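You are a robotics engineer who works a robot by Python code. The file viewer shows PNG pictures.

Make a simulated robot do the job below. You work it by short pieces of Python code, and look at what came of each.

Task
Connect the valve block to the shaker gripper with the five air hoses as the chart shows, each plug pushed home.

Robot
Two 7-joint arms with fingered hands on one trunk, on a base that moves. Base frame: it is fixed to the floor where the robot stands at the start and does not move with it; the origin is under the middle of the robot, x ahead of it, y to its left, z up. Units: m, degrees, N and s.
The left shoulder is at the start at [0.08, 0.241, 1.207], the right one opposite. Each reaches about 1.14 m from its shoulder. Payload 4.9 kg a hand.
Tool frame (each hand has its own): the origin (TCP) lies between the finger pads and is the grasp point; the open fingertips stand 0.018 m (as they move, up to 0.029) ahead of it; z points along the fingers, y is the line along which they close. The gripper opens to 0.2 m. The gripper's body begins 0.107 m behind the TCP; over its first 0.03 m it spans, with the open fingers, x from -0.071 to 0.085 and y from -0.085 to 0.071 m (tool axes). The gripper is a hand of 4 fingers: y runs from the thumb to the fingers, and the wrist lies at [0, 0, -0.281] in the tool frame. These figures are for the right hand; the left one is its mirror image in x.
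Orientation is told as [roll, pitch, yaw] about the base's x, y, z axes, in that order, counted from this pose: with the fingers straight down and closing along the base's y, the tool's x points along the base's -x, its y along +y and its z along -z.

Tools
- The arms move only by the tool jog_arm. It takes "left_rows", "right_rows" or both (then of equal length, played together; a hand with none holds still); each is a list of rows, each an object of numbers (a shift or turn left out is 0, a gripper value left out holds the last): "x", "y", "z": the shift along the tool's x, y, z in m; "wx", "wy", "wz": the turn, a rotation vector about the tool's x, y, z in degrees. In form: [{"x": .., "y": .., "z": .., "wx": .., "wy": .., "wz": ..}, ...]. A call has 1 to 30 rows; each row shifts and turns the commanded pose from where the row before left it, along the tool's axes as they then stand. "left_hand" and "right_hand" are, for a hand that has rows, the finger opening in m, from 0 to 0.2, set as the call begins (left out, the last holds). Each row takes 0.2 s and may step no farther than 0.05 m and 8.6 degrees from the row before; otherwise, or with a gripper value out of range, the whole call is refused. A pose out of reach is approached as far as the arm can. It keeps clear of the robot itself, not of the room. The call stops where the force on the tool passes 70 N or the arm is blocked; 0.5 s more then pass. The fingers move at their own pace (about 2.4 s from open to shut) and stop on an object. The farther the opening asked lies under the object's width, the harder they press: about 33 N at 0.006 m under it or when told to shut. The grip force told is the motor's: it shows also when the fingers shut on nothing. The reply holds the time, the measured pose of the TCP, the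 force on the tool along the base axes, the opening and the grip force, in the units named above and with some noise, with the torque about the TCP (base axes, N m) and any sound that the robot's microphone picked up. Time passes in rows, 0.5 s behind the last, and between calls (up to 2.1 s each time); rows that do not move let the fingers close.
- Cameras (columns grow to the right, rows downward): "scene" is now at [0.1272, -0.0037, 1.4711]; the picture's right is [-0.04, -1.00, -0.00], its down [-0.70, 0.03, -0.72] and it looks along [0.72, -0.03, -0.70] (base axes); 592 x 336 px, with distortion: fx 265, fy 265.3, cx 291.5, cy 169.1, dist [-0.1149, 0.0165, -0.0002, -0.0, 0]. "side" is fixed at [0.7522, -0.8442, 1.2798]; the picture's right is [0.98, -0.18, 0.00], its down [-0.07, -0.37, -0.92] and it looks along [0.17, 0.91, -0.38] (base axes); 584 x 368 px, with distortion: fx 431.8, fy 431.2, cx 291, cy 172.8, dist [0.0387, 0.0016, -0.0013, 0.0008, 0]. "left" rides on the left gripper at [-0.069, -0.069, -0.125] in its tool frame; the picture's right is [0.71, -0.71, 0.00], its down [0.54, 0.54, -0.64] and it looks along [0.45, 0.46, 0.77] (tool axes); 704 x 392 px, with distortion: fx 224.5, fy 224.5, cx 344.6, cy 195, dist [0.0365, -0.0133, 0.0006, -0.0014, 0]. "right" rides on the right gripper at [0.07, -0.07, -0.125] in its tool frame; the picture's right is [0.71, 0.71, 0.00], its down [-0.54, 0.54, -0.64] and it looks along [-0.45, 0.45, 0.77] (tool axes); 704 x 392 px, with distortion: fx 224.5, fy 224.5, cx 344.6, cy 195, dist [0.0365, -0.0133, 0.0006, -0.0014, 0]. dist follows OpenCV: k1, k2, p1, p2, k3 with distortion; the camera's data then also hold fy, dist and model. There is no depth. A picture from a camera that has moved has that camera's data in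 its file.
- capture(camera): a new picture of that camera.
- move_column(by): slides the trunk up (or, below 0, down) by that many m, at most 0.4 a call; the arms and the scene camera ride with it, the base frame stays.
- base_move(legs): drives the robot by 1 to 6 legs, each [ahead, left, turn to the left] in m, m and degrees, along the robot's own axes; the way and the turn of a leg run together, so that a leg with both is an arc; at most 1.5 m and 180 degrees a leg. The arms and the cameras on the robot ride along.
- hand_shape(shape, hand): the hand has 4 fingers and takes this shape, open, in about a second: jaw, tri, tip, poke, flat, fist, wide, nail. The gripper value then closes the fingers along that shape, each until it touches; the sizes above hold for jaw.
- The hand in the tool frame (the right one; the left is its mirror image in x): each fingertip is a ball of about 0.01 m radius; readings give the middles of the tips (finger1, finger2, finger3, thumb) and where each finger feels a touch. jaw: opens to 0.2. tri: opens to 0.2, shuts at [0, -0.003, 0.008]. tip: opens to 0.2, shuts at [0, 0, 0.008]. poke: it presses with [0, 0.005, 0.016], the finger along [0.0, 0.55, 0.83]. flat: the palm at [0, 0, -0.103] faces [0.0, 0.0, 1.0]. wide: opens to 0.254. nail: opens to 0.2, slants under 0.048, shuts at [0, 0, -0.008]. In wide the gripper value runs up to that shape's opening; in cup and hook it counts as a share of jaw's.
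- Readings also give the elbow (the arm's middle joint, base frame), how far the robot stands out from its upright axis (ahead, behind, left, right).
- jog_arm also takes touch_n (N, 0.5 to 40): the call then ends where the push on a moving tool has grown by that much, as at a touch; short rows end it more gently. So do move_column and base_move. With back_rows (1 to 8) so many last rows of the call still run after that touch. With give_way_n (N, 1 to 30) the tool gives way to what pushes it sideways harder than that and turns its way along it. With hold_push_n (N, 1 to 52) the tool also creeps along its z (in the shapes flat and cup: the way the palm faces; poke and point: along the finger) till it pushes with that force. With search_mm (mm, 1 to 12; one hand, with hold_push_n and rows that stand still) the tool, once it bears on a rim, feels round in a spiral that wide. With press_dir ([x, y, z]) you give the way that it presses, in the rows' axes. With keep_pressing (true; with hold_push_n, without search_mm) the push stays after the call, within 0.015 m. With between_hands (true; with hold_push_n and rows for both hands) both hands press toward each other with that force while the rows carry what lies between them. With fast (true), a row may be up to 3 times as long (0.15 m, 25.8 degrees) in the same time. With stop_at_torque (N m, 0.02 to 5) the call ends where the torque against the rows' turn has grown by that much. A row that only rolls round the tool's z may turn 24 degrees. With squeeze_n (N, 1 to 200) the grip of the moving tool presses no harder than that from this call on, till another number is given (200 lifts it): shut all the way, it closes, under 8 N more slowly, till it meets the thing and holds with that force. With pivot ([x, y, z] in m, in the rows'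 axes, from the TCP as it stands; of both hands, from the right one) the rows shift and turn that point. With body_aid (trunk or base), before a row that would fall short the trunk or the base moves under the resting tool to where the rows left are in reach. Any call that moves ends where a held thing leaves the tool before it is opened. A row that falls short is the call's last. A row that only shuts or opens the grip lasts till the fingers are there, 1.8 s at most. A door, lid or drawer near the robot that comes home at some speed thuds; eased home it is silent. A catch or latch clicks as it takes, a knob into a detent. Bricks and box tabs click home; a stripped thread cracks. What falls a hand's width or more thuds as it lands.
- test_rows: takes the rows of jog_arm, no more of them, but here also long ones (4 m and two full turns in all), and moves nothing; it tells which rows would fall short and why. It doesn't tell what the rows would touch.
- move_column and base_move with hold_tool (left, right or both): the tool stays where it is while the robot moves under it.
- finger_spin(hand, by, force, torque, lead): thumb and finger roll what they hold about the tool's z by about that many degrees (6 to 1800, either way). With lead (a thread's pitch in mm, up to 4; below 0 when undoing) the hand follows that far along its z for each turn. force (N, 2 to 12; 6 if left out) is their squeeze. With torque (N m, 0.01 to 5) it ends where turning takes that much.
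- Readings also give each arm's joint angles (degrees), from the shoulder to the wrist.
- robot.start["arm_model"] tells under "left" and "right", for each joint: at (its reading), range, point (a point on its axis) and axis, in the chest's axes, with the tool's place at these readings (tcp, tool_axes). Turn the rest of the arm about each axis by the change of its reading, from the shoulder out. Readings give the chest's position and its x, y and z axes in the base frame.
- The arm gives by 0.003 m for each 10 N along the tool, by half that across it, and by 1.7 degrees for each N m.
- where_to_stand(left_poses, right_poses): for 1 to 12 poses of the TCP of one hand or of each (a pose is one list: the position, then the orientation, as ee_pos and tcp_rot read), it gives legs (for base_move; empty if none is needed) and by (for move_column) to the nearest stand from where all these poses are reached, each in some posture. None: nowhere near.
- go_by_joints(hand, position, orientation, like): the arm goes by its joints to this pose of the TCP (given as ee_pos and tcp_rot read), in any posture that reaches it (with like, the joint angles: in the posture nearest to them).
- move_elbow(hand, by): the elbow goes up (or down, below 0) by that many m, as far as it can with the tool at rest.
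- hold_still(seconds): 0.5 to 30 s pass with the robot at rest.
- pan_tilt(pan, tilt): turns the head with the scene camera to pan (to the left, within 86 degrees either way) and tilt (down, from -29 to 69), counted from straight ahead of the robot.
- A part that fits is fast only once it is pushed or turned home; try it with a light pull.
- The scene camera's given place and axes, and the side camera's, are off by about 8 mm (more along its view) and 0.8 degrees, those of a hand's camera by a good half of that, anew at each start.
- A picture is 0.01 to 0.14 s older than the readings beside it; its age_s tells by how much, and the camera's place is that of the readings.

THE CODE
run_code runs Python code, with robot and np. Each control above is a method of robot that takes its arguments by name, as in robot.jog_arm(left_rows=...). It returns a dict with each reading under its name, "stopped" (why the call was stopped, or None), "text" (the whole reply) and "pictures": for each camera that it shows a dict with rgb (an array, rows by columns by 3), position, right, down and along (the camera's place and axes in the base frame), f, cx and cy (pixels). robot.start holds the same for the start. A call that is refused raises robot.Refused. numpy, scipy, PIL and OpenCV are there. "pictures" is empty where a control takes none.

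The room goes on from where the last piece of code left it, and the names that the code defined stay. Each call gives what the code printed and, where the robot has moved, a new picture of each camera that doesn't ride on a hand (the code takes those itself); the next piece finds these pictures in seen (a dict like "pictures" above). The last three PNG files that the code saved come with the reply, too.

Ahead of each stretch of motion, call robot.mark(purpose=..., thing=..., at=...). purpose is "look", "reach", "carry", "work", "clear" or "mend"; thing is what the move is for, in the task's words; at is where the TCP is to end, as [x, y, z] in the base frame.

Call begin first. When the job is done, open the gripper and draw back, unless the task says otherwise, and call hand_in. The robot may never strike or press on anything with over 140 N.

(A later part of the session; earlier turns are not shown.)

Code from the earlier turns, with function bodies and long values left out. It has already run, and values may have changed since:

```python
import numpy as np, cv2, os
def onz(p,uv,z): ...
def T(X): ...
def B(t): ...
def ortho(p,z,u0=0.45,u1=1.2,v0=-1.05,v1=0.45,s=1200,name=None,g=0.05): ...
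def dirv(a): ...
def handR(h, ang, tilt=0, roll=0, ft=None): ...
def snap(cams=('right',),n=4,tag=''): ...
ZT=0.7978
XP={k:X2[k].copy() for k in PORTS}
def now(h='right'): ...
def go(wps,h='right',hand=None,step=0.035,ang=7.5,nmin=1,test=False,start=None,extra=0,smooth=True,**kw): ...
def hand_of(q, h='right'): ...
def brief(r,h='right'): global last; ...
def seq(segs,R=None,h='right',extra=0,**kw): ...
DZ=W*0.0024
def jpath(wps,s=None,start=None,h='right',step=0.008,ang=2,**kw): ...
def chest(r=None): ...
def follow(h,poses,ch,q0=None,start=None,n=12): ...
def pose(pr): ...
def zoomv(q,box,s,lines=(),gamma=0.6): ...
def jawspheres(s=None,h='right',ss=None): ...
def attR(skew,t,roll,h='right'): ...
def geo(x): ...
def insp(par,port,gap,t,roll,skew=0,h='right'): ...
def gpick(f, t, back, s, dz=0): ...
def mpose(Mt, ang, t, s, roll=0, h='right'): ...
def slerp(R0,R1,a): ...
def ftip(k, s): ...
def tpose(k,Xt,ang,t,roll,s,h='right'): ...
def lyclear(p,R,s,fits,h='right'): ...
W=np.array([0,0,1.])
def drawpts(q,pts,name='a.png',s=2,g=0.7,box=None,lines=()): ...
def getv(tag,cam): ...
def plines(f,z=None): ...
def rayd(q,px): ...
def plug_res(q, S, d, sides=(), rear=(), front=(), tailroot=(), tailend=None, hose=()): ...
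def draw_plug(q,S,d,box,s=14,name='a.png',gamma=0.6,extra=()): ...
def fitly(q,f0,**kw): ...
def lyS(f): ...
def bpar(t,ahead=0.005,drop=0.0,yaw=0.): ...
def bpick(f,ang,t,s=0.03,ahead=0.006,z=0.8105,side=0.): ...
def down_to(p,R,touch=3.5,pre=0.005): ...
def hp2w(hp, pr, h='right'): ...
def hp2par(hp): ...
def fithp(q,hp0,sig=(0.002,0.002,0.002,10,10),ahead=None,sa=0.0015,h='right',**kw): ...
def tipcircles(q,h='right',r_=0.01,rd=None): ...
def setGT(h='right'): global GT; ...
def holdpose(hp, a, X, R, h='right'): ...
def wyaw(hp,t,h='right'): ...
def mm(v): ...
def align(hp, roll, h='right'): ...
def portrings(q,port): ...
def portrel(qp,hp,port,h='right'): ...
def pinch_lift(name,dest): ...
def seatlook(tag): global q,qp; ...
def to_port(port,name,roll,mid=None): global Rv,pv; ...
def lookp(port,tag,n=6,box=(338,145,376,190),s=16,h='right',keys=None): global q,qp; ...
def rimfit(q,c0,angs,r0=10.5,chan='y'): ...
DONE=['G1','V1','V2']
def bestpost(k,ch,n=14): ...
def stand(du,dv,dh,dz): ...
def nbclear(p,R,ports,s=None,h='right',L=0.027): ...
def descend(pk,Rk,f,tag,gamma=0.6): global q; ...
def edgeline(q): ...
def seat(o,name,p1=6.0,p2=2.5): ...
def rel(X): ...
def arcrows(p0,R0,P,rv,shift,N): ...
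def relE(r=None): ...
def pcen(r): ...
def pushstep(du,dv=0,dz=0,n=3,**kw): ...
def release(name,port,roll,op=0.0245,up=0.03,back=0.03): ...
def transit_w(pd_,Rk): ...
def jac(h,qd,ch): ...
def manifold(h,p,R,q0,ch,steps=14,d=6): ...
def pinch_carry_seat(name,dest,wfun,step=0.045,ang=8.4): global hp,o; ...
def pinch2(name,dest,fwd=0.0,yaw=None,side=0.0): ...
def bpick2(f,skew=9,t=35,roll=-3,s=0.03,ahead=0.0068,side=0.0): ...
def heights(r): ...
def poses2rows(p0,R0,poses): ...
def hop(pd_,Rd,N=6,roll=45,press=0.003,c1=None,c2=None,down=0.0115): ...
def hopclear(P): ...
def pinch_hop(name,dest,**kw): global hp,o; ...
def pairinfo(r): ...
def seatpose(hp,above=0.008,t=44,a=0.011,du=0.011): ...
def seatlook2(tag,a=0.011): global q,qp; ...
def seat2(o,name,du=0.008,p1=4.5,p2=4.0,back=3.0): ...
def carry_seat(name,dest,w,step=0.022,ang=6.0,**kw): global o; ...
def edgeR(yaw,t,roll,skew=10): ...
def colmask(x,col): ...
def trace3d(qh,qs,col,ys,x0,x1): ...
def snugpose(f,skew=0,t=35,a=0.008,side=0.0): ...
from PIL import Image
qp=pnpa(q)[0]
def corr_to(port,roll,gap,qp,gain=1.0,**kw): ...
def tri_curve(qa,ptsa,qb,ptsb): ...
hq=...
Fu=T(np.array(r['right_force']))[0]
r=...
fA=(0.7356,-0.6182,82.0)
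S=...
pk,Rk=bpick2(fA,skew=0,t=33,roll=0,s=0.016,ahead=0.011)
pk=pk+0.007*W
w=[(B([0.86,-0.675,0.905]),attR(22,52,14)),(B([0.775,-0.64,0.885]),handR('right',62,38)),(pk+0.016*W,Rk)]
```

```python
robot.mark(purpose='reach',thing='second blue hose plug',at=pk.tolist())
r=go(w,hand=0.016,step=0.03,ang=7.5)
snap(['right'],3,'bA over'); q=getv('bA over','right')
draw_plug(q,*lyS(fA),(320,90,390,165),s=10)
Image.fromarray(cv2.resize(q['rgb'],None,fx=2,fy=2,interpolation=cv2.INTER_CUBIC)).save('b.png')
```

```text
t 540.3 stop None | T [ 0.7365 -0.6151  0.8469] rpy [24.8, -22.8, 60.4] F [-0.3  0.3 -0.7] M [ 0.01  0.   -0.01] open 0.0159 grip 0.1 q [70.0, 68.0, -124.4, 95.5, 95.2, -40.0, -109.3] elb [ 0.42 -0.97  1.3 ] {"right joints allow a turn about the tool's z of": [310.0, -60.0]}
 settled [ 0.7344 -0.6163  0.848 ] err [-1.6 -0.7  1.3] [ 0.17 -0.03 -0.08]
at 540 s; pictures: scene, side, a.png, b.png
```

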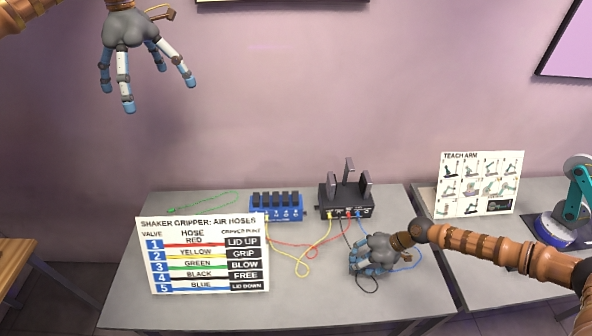

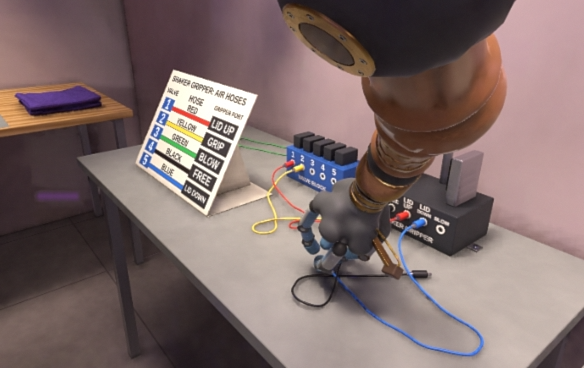

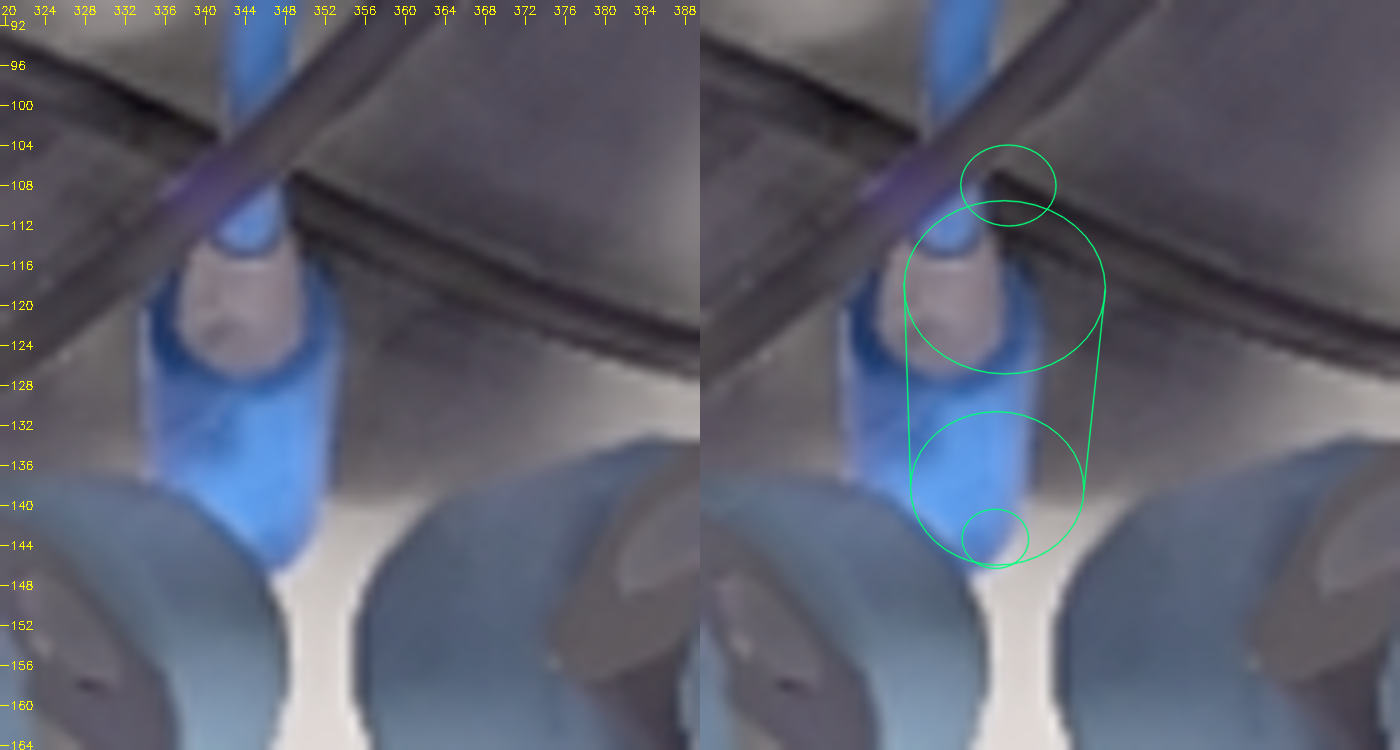

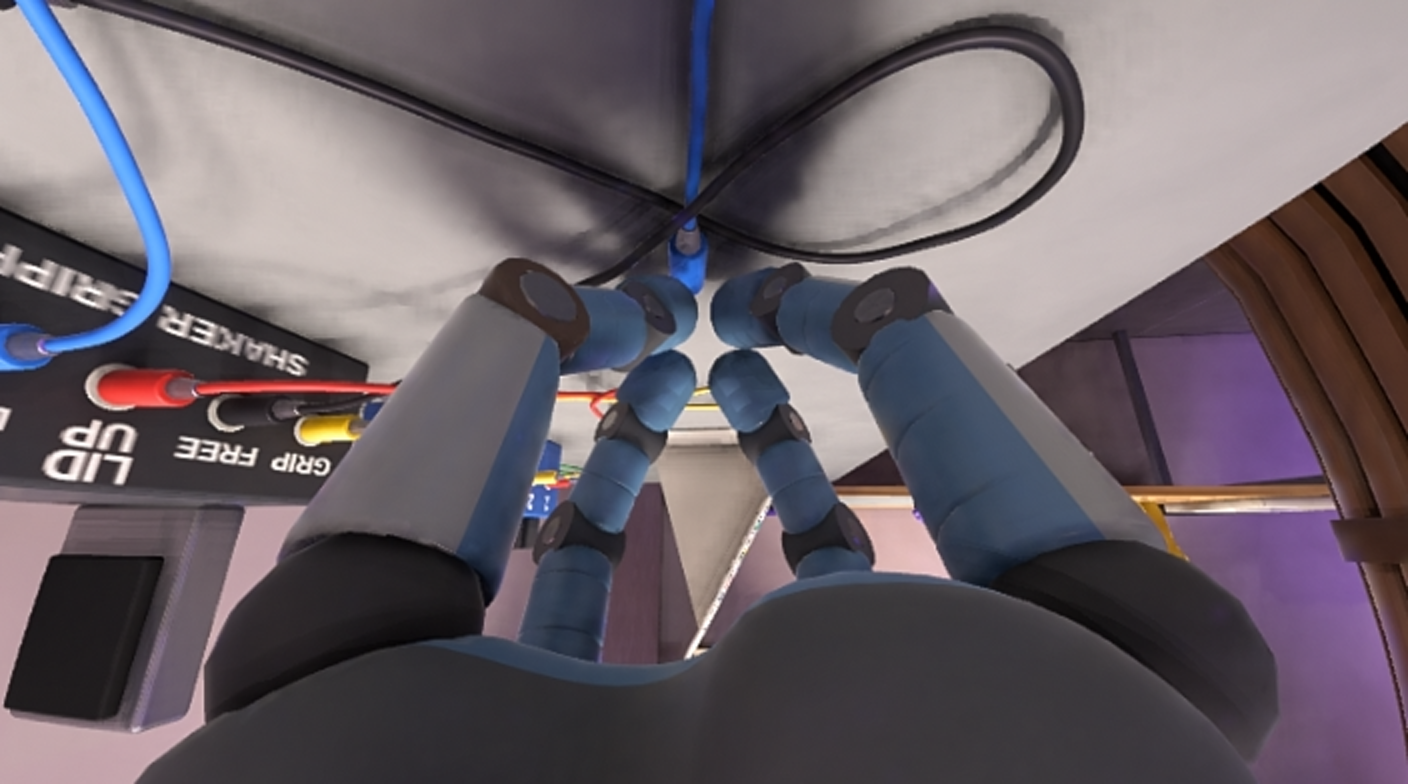

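```python
fA=fitly(q,fA,rear=[(333.7,120.5),(353.5,120),(336.5,126),(344,128.8),(350.5,126),(351,114.5)],sides=[(333.9,130),(334.3,135),(352.8,130),(352,138)],front=[(348,146.4),(350.5,143.5)])
pk,Rk=bpick2(fA,skew=0,t=33,roll=0,s=0.016,ahead=0.011); pk=pk+0.007*W
p1,R1=now('right'); dl=np.array(mm(pk-p1),float); dyaw=fA[2]-82.0; print(dl,dyaw)
r=seq([((dl[0],dl[1],-8),2,(0,0,dyaw)),((0,0,-16),5)],touch_n=2.5)
pairinfo(r)
snap(('right',),2,'bA sad'); q=getv('bA sad','right')
Image.fromarray(zoomv(q,(300,100,410,190),9)).save('b.png')
```

```text
fit [ 0.7404 -0.6168 81.4102] res [ 0.32  0.23  0.03 -0.13  0.26  0.3   0.01  0.08 -0.18  0.47  0.68  0.08]
[  6.4363   2.1518 -17.2585] -0.5897534807323837
t 542.2 T [ 0.7441 -0.6129  0.8299] [24.9, -22.7, 59.7] F [-0.1 -0.4  1.9] M [-0.03  0.01 -0.01] open 0.0161 grip 0.0 stop stopped in row 7 (right hand): the force on the tool changed by as much as was asked; the commanded pose now lies on the row's line, as far along as the tool got heard None
   touch [[14.4, -7.3, 11.5], None, None, [7.5, -14.6, 12.7]] tips [[17.3, 1.4, 7.8], [0.0, 16.7, 8.4], [-17.2, -0.3, 7.5], [-0.2, -17.4, 8.0]]
[[-11.2, 13.2, -7.8], [11.8, 11.8, -8.4], [12.0, -12.4, -7.5], [-12.2, -12.4, -8.0]] [[-15.3, 5.0, -11.5], None, None, [-15.6, -5.0, -12.7]] pair 25.7
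at 542 s; pictures: scene, side, b.png
```

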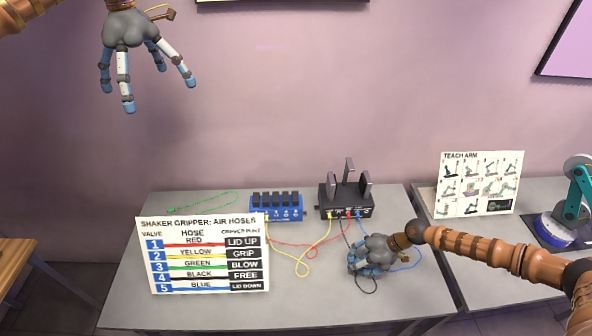

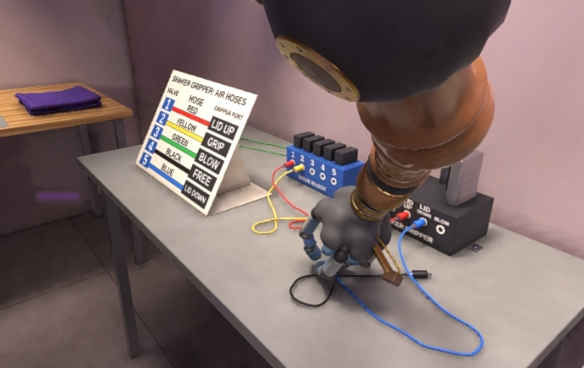

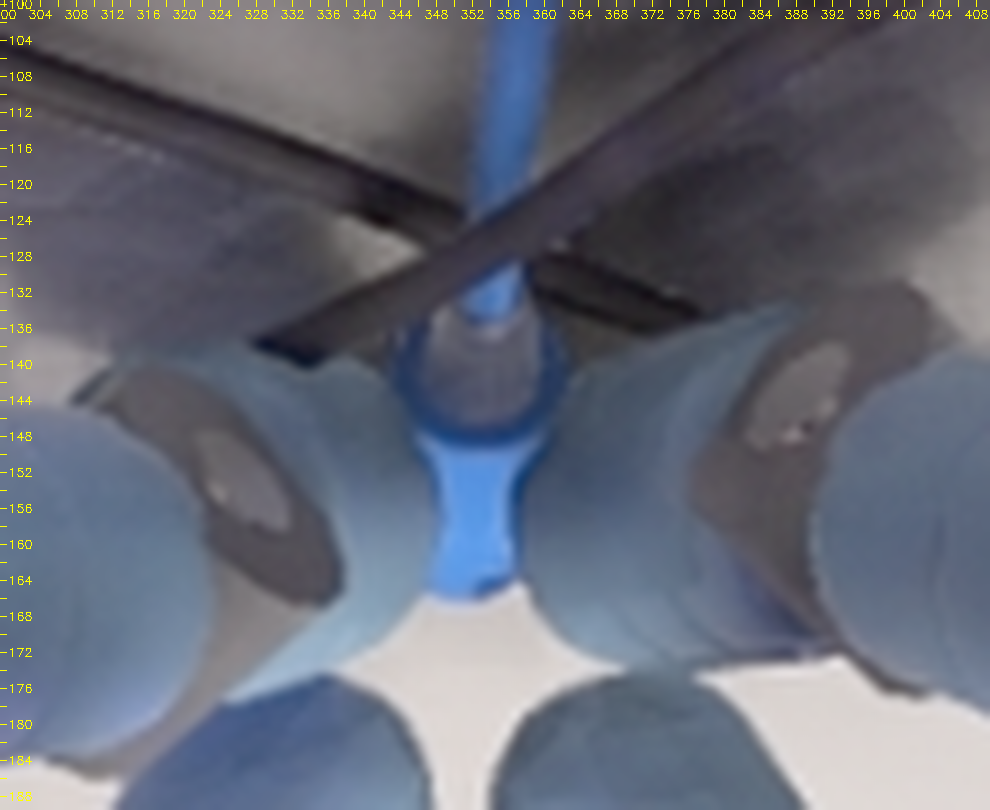

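```python
p1,R1=now('right'); P=B([fA[0],fA[1],0.805])+0.125*dirv(fA[2]-90)
rows,pe,Re=arcrows(p1,R1,P,(0,0,-31),(0,0,0),9); print(T(pe))
robot.mark(purpose='carry',thing='second blue hose plug, slid clear of the black hose',at=pe.tolist())
r=robot.jog_arm(right_rows=rows,hold_push_n=2.5,press_dir=(R1.T@(-W)).tolist()); brief(r); pairinfo(r)
snap(('right','scene','side'),3,'bA sad2'); q=getv('bA sad2','right')
Image.fromarray(zoomv(q,(300,100,410,190),9)).save('b.png')
Image.fromarray(cv2.resize(q['rgb'],None,fx=2,fy=2,interpolation=cv2.INTER_CUBIC)).save('c.png')
```

```text
[ 0.7703 -0.5551  0.8304]
t 544.5 T [ 0.7702 -0.553   0.8288] [24.9, -22.5, 29.0] F [-0.6 -0.1  2.2] M [-0.02  0.08  0.02] open 0.0152 grip 0.1 stop None heard None
   touch [[15.1, -5.1, 13.5], None, None, [7.0, -14.9, 12.3]] tips [[17.6, -0.5, 7.6], [0.0, 16.7, 8.4], [-17.2, -0.3, 7.5], [-0.2, -17.4, 8.0]]
[[-12.8, 12.1, -7.6], [11.8, 11.8, -8.4], [12.0, -12.4, -7.5], [-12.2, -12.4, -8.0]] [[-14.3, 7.1, -13.5], None, None, [-15.5, -5.6, -12.3]] pair 24.5
at 545 s; pictures: scene, side, b.png, c.png
```

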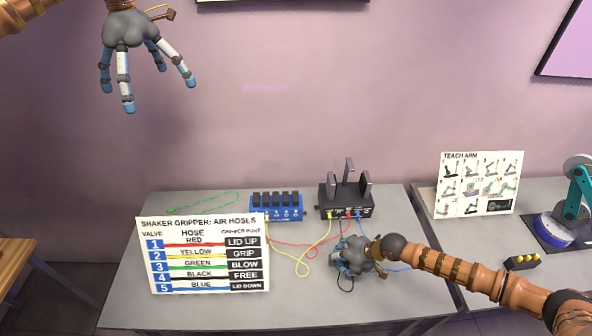

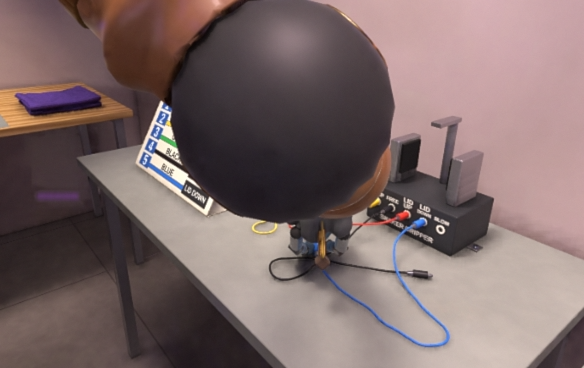

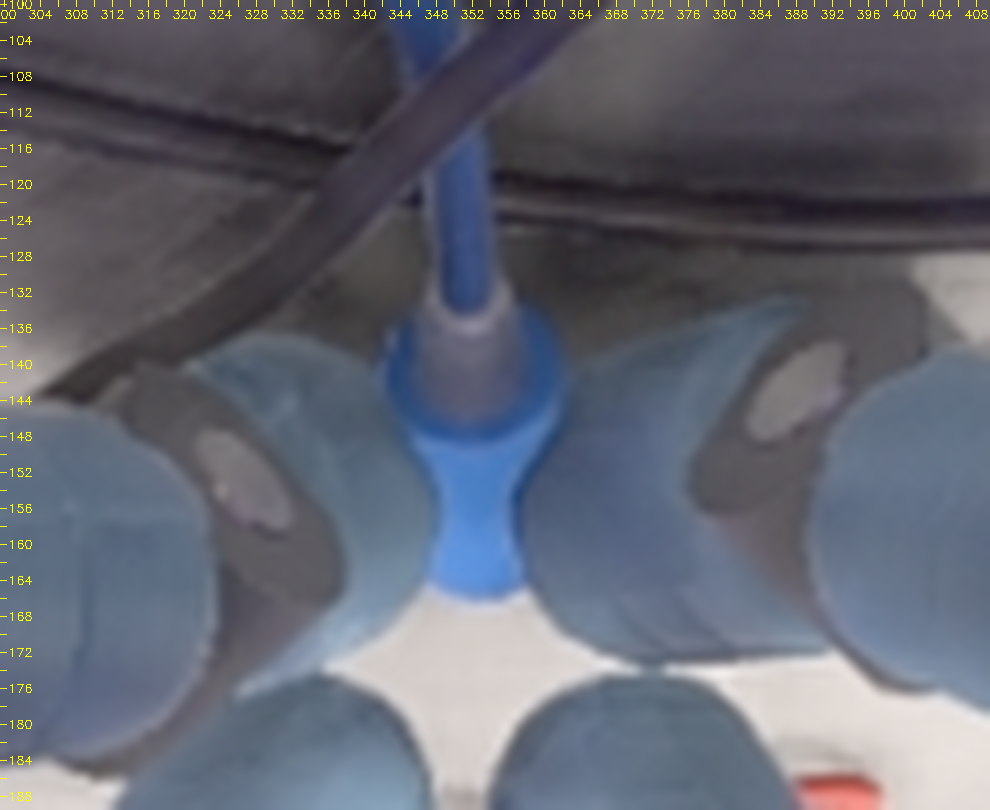

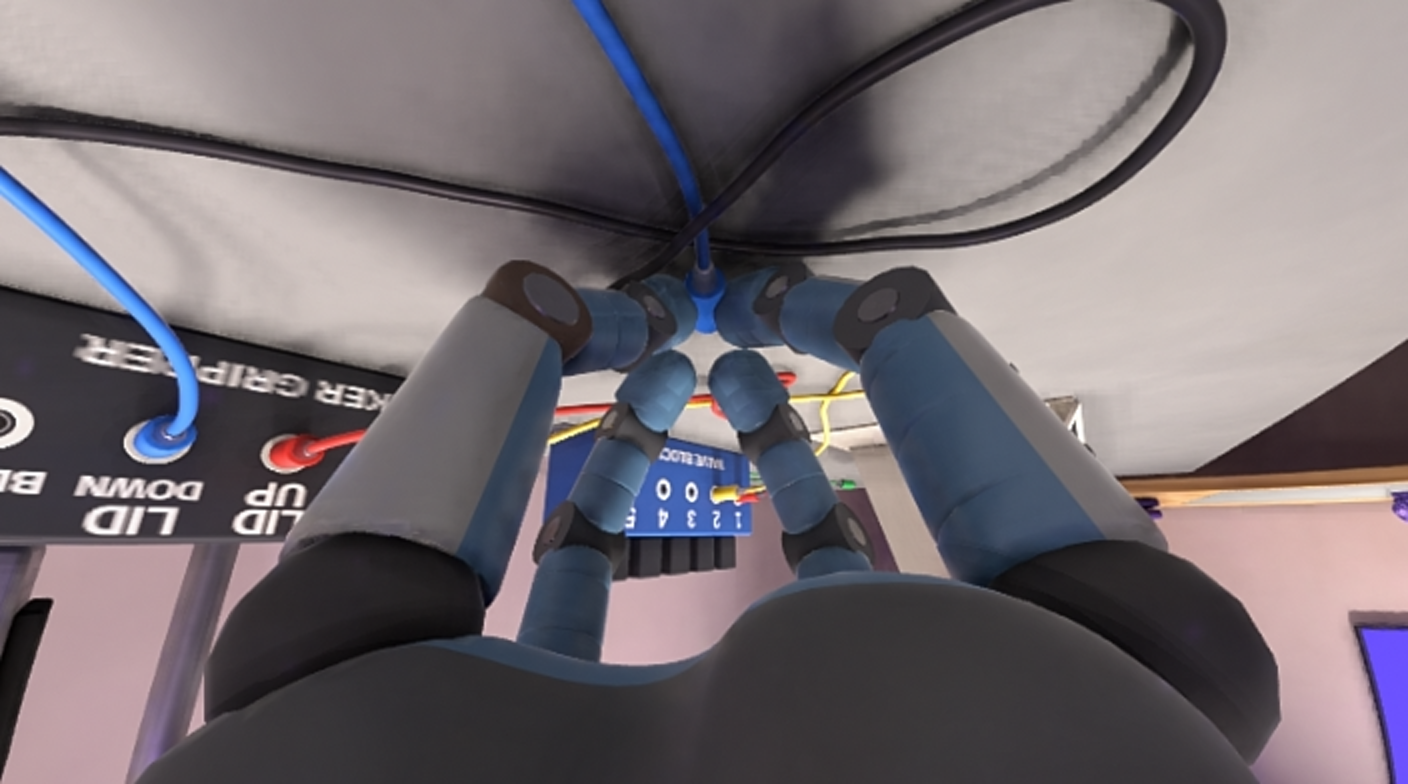

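```python
fA2=fitly(q,(0.768,-0.557,50),rear=[(342.3,140.5),(362.2,140.5),(345.5,146.3),(352,148.6),(358.5,146.6),(345,134.8),(359.5,135)],front=[(348,165.2),(353,166.4),(357.5,165.2)])
S,d=lyS(fA2); l=dirv(fA2[2]+90)
def relp(X): return np.round([(X-S)@d*1000,(X-S)@l*1000,(X[2]-ZT)*1000],1)
for px in [(200,92),(260,102),(300,110),(330,116.5),(360,122),(385,123.5),(410,124),(450,122),(500,116)]:
    print('kA',px,relp(onz(q,px,ZT+0.0025)))
for px in [(365,99),(351,110),(340,118),(331,129),(318,136),(306,142)]:
    print('G2',px,[relp(onz(q,px,ZT+z)) for z in (0.0025,0.008,0.013)])
pk,Rk=snugpose(fA2,a=0.0105); Sx,N=jawspheres(0.023); P=Sx[:,:3]@Rk.T+pk
for nm in ('LL2','LR2','LL1','LR1'):
    i=[k for k,n_ in enumerate(N) if n_==nm]; print('  ',nm,relp(P[i[0]]),relp(P[i[-1]]))
Image.fromarray(zoomv(getv('bA sad2','side'),(255,190,455,310),6)).save('b.png')
Image.fromarray(zoomv(getv('bA sad2','scene'),(290,205,430,305),8)).save('c.png')
```

```text
fit [ 0.7678 -0.5575 53.4394] res [-0.38 -0.32 -0.93 -1.   -0.81 -0.53 -0.81  0.49  0.57  0.59]
kA (200, 92) [-40.6 -75.3   2.5]
kA (260, 102) [-32.6 -48.4   2.5]
kA (300, 110) [-25.4 -28.8   2.5]
kA (330, 116.5) [-19.  -12.6   2.5]
kA (360, 122) [-12.9   5.    2.5]
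kA (385, 123.5) [-10.6  20.4   2.5]
kA (410, 124) [-9.3 35.8  2.5]
kA (450, 122) [-10.   59.4   2.5]
kA (500, 116) [-14.1  85.9   2.5]
G2 (365, 99) [array([-32.5,   7.3,   2.5]), array([-39.1,   6.9,   8. ]), array([-45. ,   6.5,  13. ])]
G2 (351, 110) [array([-24.2,  -0.2,   2.5]), array([-31.3,  -0.1,   8. ]), array([-37.7,  -0. ,  13. ])]
G2 (340, 118) [array([-17.3,  -6.9,   2.5]), array([-24.9,  -6.3,   8. ]), array([-31.7,  -5.8,  13. ])]
G2 (331, 129) [array([ -6.4, -13.4,   2.5]), array([-14.6, -12.4,   8. ]), array([-22.1, -11.5,  13. ])]
G2 (318, 136) [array([  1.4, -23. ,   2.5]), array([ -7.4, -21.4,   8. ]), array([-15.4, -19.9,  13. ])]
G2 (306, 142) [array([  8.7, -32.8,   2.5]), array([ -0.5, -30.5,   8. ]), array([ -9. , -28.4,  13. ])]
   LL2 [-12.8  32.7  14.6] [ 3.8 23.   7.8]
   LR2 [-12.8 -32.7  14.6] [  3.8 -23.    7.8]
   LL1 [-46.4  48.5  35.1] [-12.8  32.7  14.6]
   LR1 [-46.4 -48.5  35.1] [-12.8 -32.7  14.6]
at 545 s; pictures: b.png, c.png
```

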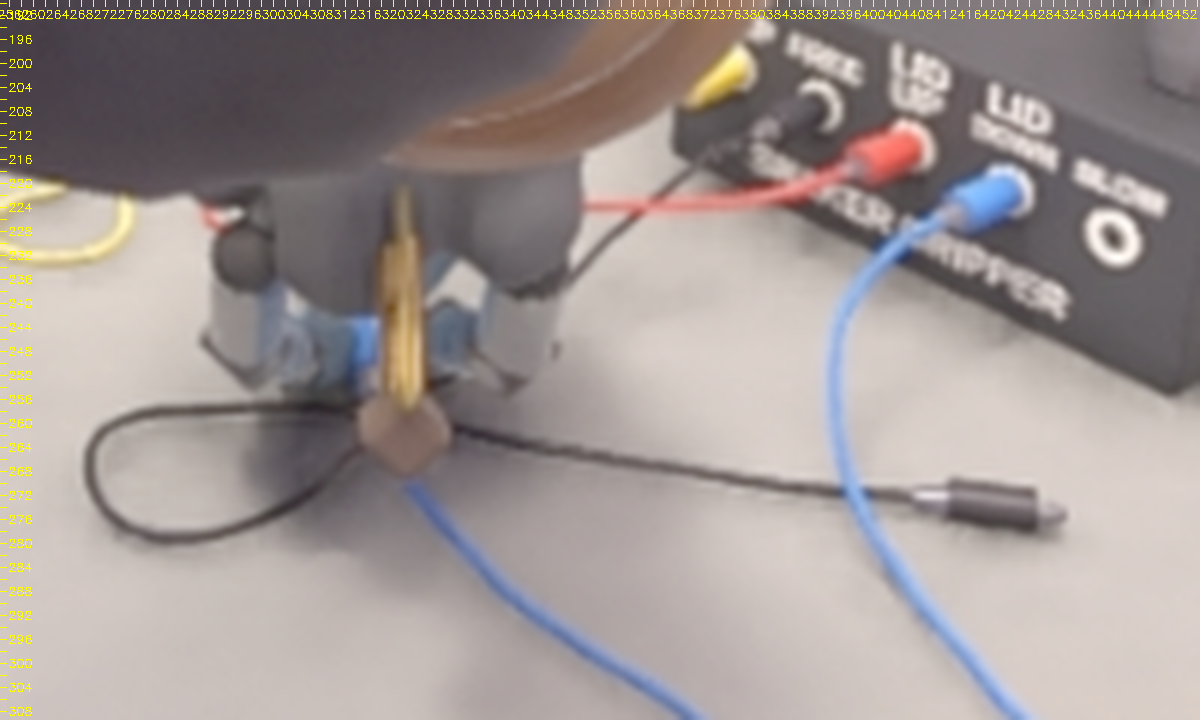

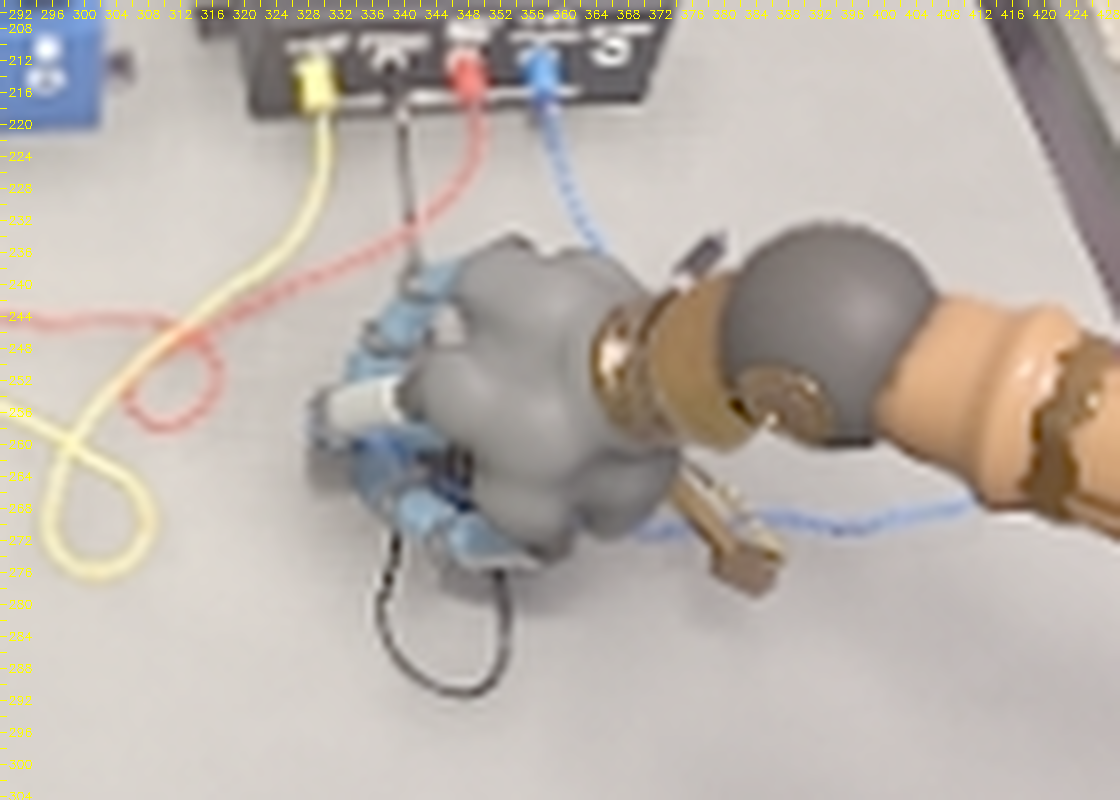

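```python
pk,Rk=snugpose(fA2,t=34,a=0.0105); print(T(pk))
robot.mark(purpose='reach',thing='second blue hose plug',at=pk.tolist())
r=go([(now('right')[0]+0.005*W,now('right')[1]),(pk+0.011*W,Rk)],hand=0.023,step=0.004,ang=3)
snap(['right'],3,'bA over2'); q=getv('bA over2','right')
draw_plug(q,*lyS(fA2),(325,105,385,175),s=10)
Image.fromarray(zoomv(q,(280,80,440,190),7)).save('b.png')
```

```text
[ 0.771  -0.5532  0.8252]
t 545.6 stop None | T [ 0.7715 -0.5533  0.8361] rpy [25.2, -23.5, 31.4] F [-0.3  0.4  0.1] M [-0.02  0.01 -0.03] open 0.0232 grip 0.0 q [72.2, 58.2, -123.1, 102.3, 54.0, -36.2, -53.8] elb [ 0.39 -0.94  1.24] {"right joints allow a turn about the tool's z of": [270.0, -200.0]}
 settled [ 0.7703 -0.5552  0.836 ] err [-0.7 -1.9 -0.2] [-0.13 -0.15 -0.27]
at 546 s; pictures: scene, side, a.png, b.png
```

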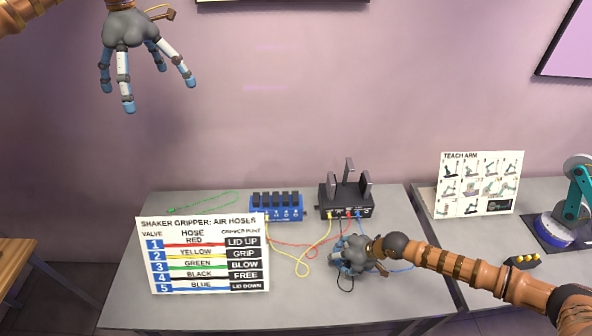

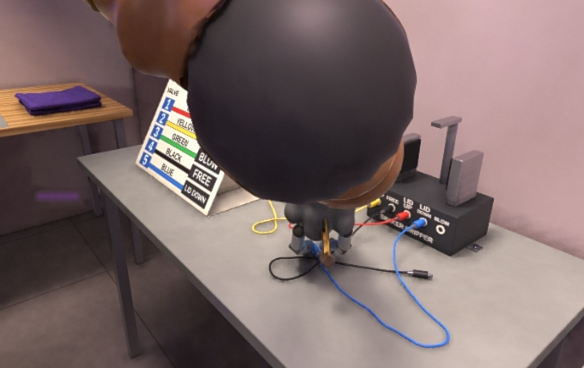

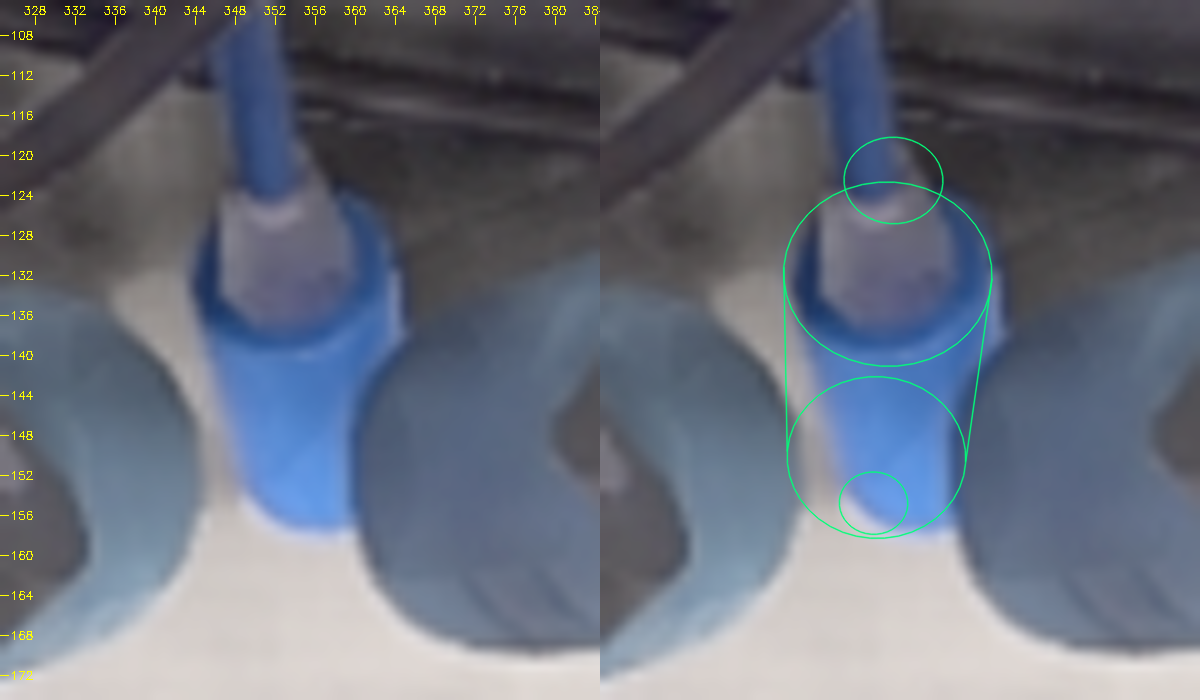

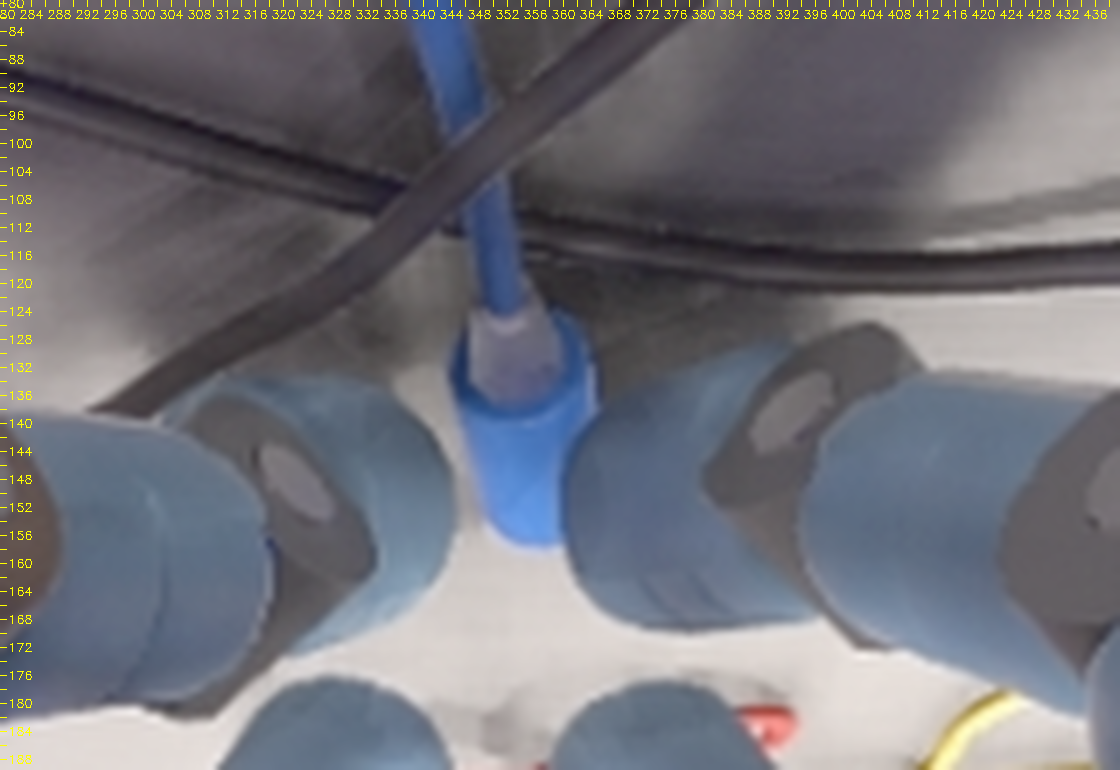

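```python
fA3=fitly(q,(0.767,-0.557,62),rear=[(343.7,132),(346.5,137.7),(353,139.6),(360,136.8),(361.5,124.8),(364.3,130)],sides=[(345.5,141),(348,150)],front=[(351,155.8),(356,157.5)])
S,d=lyS(fA3); l=dirv(fA3[2]+90)
for px in [(300,97),(330,107),(360,113),(385,117),(410,118.5),(435,117.5)]:
    print('kA',px,relp(onz(q,px,ZT+0.0025)),relp(onz(q,px,ZT+0.005)))
for px in [(360,91),(348,101),(337,111),(328,119),(312,126.5),(298,136)]:
    print('G2',px,[relp(onz(q,px,ZT+z)) for z in (0.0025,0.008,0.013)])
```

```text
fit [ 0.7653 -0.5578 60.9301] res [-0.07 -0.28 -0.11  0.   -0.35 -0.64 -0.16  0.39  0.53  0.64]
kA (300, 97) [-29.7 -27.2   2.5] [-32.6 -26.1   5. ]
kA (330, 107) [-19.4 -12.2   2.5] [-22.6 -11.5   5. ]
kA (360, 113) [-11.6   5.1   2.5] [-15.    5.3   5. ]
kA (385, 117) [-5.6 20.5  2.5] [-9.2 20.3  5. ]
kA (410, 118.5) [-2.  36.4  2.5] [-5.7 35.7  5. ]
kA (435, 117.5) [-1.  51.8  2.5] [-4.7 50.7  5. ]
G2 (360, 91) [array([-30.2,   6.3,   2.5]), array([-36.5,   6.7,   8. ]), array([-42.2,   7. ,  13. ])]
G2 (348, 101) [array([-23.2,  -1. ,   2.5]), array([-30. ,  -0.2,   8. ]), array([-36.1,   0.6,  13. ])]
G2 (337, 111) [array([-15.3,  -8.7,   2.5]), array([-22.5,  -7.4,   8. ]), array([-29.1,  -6.2,  13. ])]
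G2 (328, 119) [array([ -8.1, -15.8,   2.5]), array([-15.8, -14. ,   8. ]), array([-22.8, -12.5,  13. ])]
G2 (312, 126.5) [array([ -1.1, -28.3,   2.5]), array([ -9.3, -25.8,   8. ]), array([-16.7, -23.5,  13. ])]
G2 (298, 136) [array([  9.5, -41.8,   2.5]), array([  0.7, -38.5,   8. ]), array([ -7.3, -35.4,  13. ])]
at 546 s; pictures: none, as the robot has not moved
```

```python
pk,Rk=snugpose(fA3,skew=-2.5,t=33,a=0.0108)
r=go([(pk+0.011*W,Rk)],step=0.004,ang=3)
snap(['right'],2,'bA over3'); q=getv('bA over3','right')
e=T(now('right')[0]-(pk+0.011*W))*1000; print(e)
draw_plug(q,*lyS(fA3),(325,105,385,175),s=10)
```

```text
t 546.3 stop None | T [ 0.77   -0.551   0.8357] rpy [24.4, -22.4, 36.9] F [ 0.6 -0.1  0.4] M [ 0.03 -0.03 -0.01] open 0.0228 grip 0.1 q [68.6, 61.4, -123.7, 101.0, 60.9, -35.2, -59.8] elb [ 0.42 -0.94  1.26] {"right joints allow a turn about the tool's z of": [300.0, -190.0]}
 settled [ 0.7686 -0.5516  0.8362] err [0.1 1.2 0.1] [-0.27  0.31 -0.01]
[0.1152 1.2033 0.1455]
at 546 s; pictures: scene, side, a.png
```

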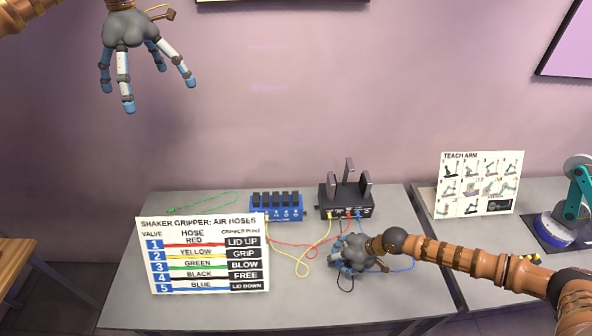

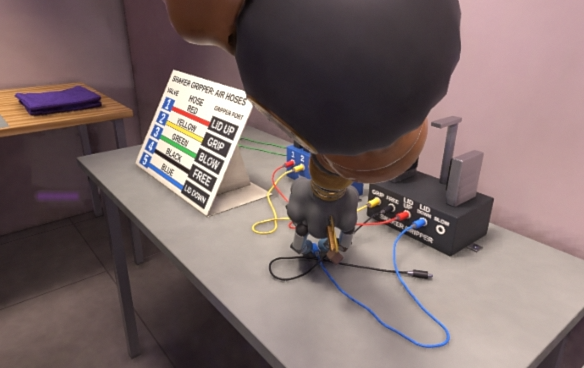

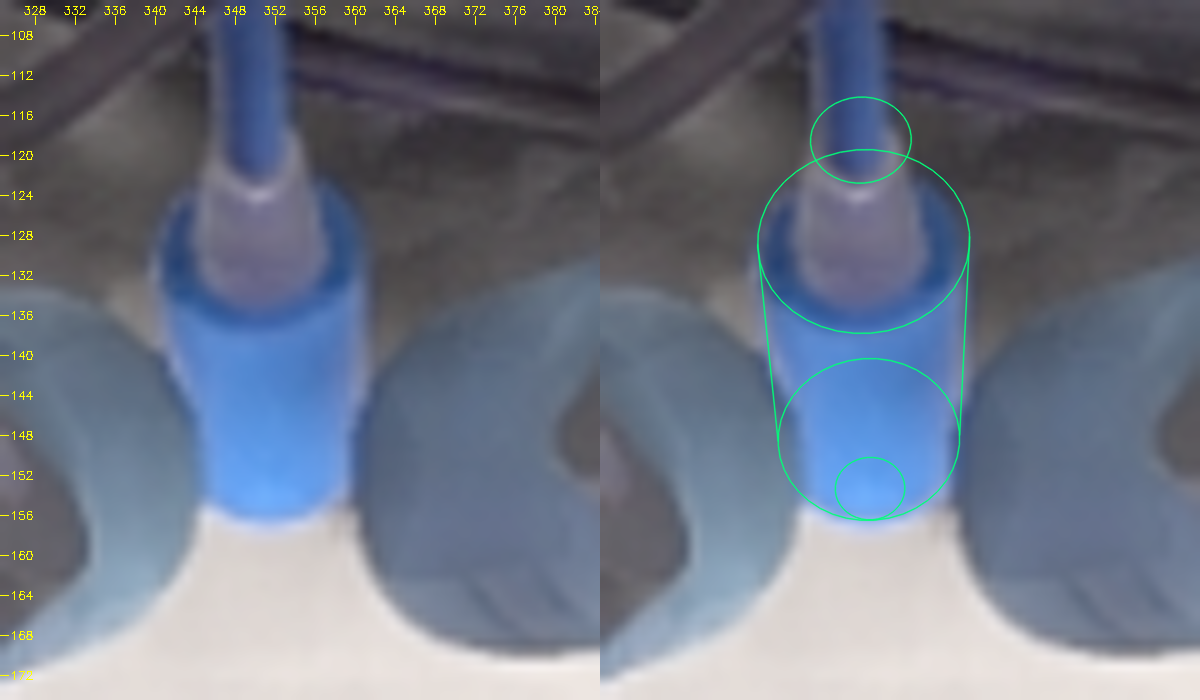

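```python
r=seq([((0.7,-0.6,-15.8),5)],extra=0); pairinfo(r)
snap(['right'],1,'bA s')
r=seq([((0,0,0),2),((0,0,2.5),3)],right_hand=0.012,squeeze_n=5); pairinfo(r)
snap(['right'],1,'bA p')
robot.mark(purpose='carry',thing='second blue hose plug to valve 5',at=(now('right')[0]+0.011*W).tolist())
r=seq([((0,0,4),3),((2,3,7),2)]); pairinfo(r)
snap(['right'],2,'bA l'); q=getv('bA l','right')
Image.fromarray(np.hstack([zoomv(getv(t_,'right'),(332,125,380,184),11) for t_ in ('bA s','bA p','bA l')])).save('a.png')
Image.fromarray(zoomv(q,(280,80,440,190),7)).save('b.png')
```

```text
t 547.7 T [ 0.7706 -0.5534  0.8243] [24.4, -22.5, 37.0] F [ 1.1 -1.3 11.5] M [-0.11 -0.03  0.04] open 0.0241 grip 0.0 stop None heard None
   touch [[16.9, -4.3, 14.0], None, None, [5.5, -18.5, 15.9]] tips [[21.5, 2.8, 8.1], [0.1, 20.4, 8.3], [-21.0, 0.1, 8.0], [0.8, -18.3, 5.8]]
[[-13.2, 17.2, -8.1], [14.4, 14.5, -8.3], [14.9, -14.8, -8.0], [-13.5, -12.4, -5.8]] [[-15.0, 8.9, -14.0], None, None, [-17.0, -9.2, -15.9]] pair 29.6
t 548.9 T [ 0.7701 -0.5543  0.8259] [24.4, -22.5, 36.9] F [ 0.2 -1.   2.8] M [-0.04 -0.03  0.  ] open 0.021 grip 4.8 stop None heard None
   touch [[15.1, -2.3, 8.4], None, None, [6.7, -14.8, 11.7]] tips [[18.5, 3.2, 7.2], [0.1, 11.7, 5.5], [-11.8, -1.2, 5.1], [-0.3, -17.9, 5.5]]
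[[-10.8, 15.3, -7.2], [8.2, 8.3, -5.5], [7.5, -9.2, -5.1], [-12.4, -12.9, -5.5]] [[-12.3, 9.1, -8.4], None, None, [-15.2, -5.7, -11.7]] pair 28.3
t 550.5 T [ 0.7724 -0.5506  0.8346] [24.5, -22.3, 37.0] F [ 0.4 -0.   0.5] M [ 0.02 -0.03 -0.01] open 0.0198 grip 2.6 stop None heard None
   touch [[13.3, -4.6, 9.9], None, None, [6.2, -13.9, 10.1]] tips [[18.1, 3.3, 7.0], [0.1, 13.7, 6.1], [-14.2, 0.2, 4.8], [0.1, -19.3, 7.1]]
[[-10.5, 15.1, -7.0], [9.6, 9.8, -6.1], [10.2, -9.9, -4.8], [-13.7, -13.6, -7.1]] [[-12.7, 6.2, -9.9], None, None, [-14.2, -5.4, -10.1]] pair 28.9
at 550 s; pictures: scene, side, a.png, b.png
```

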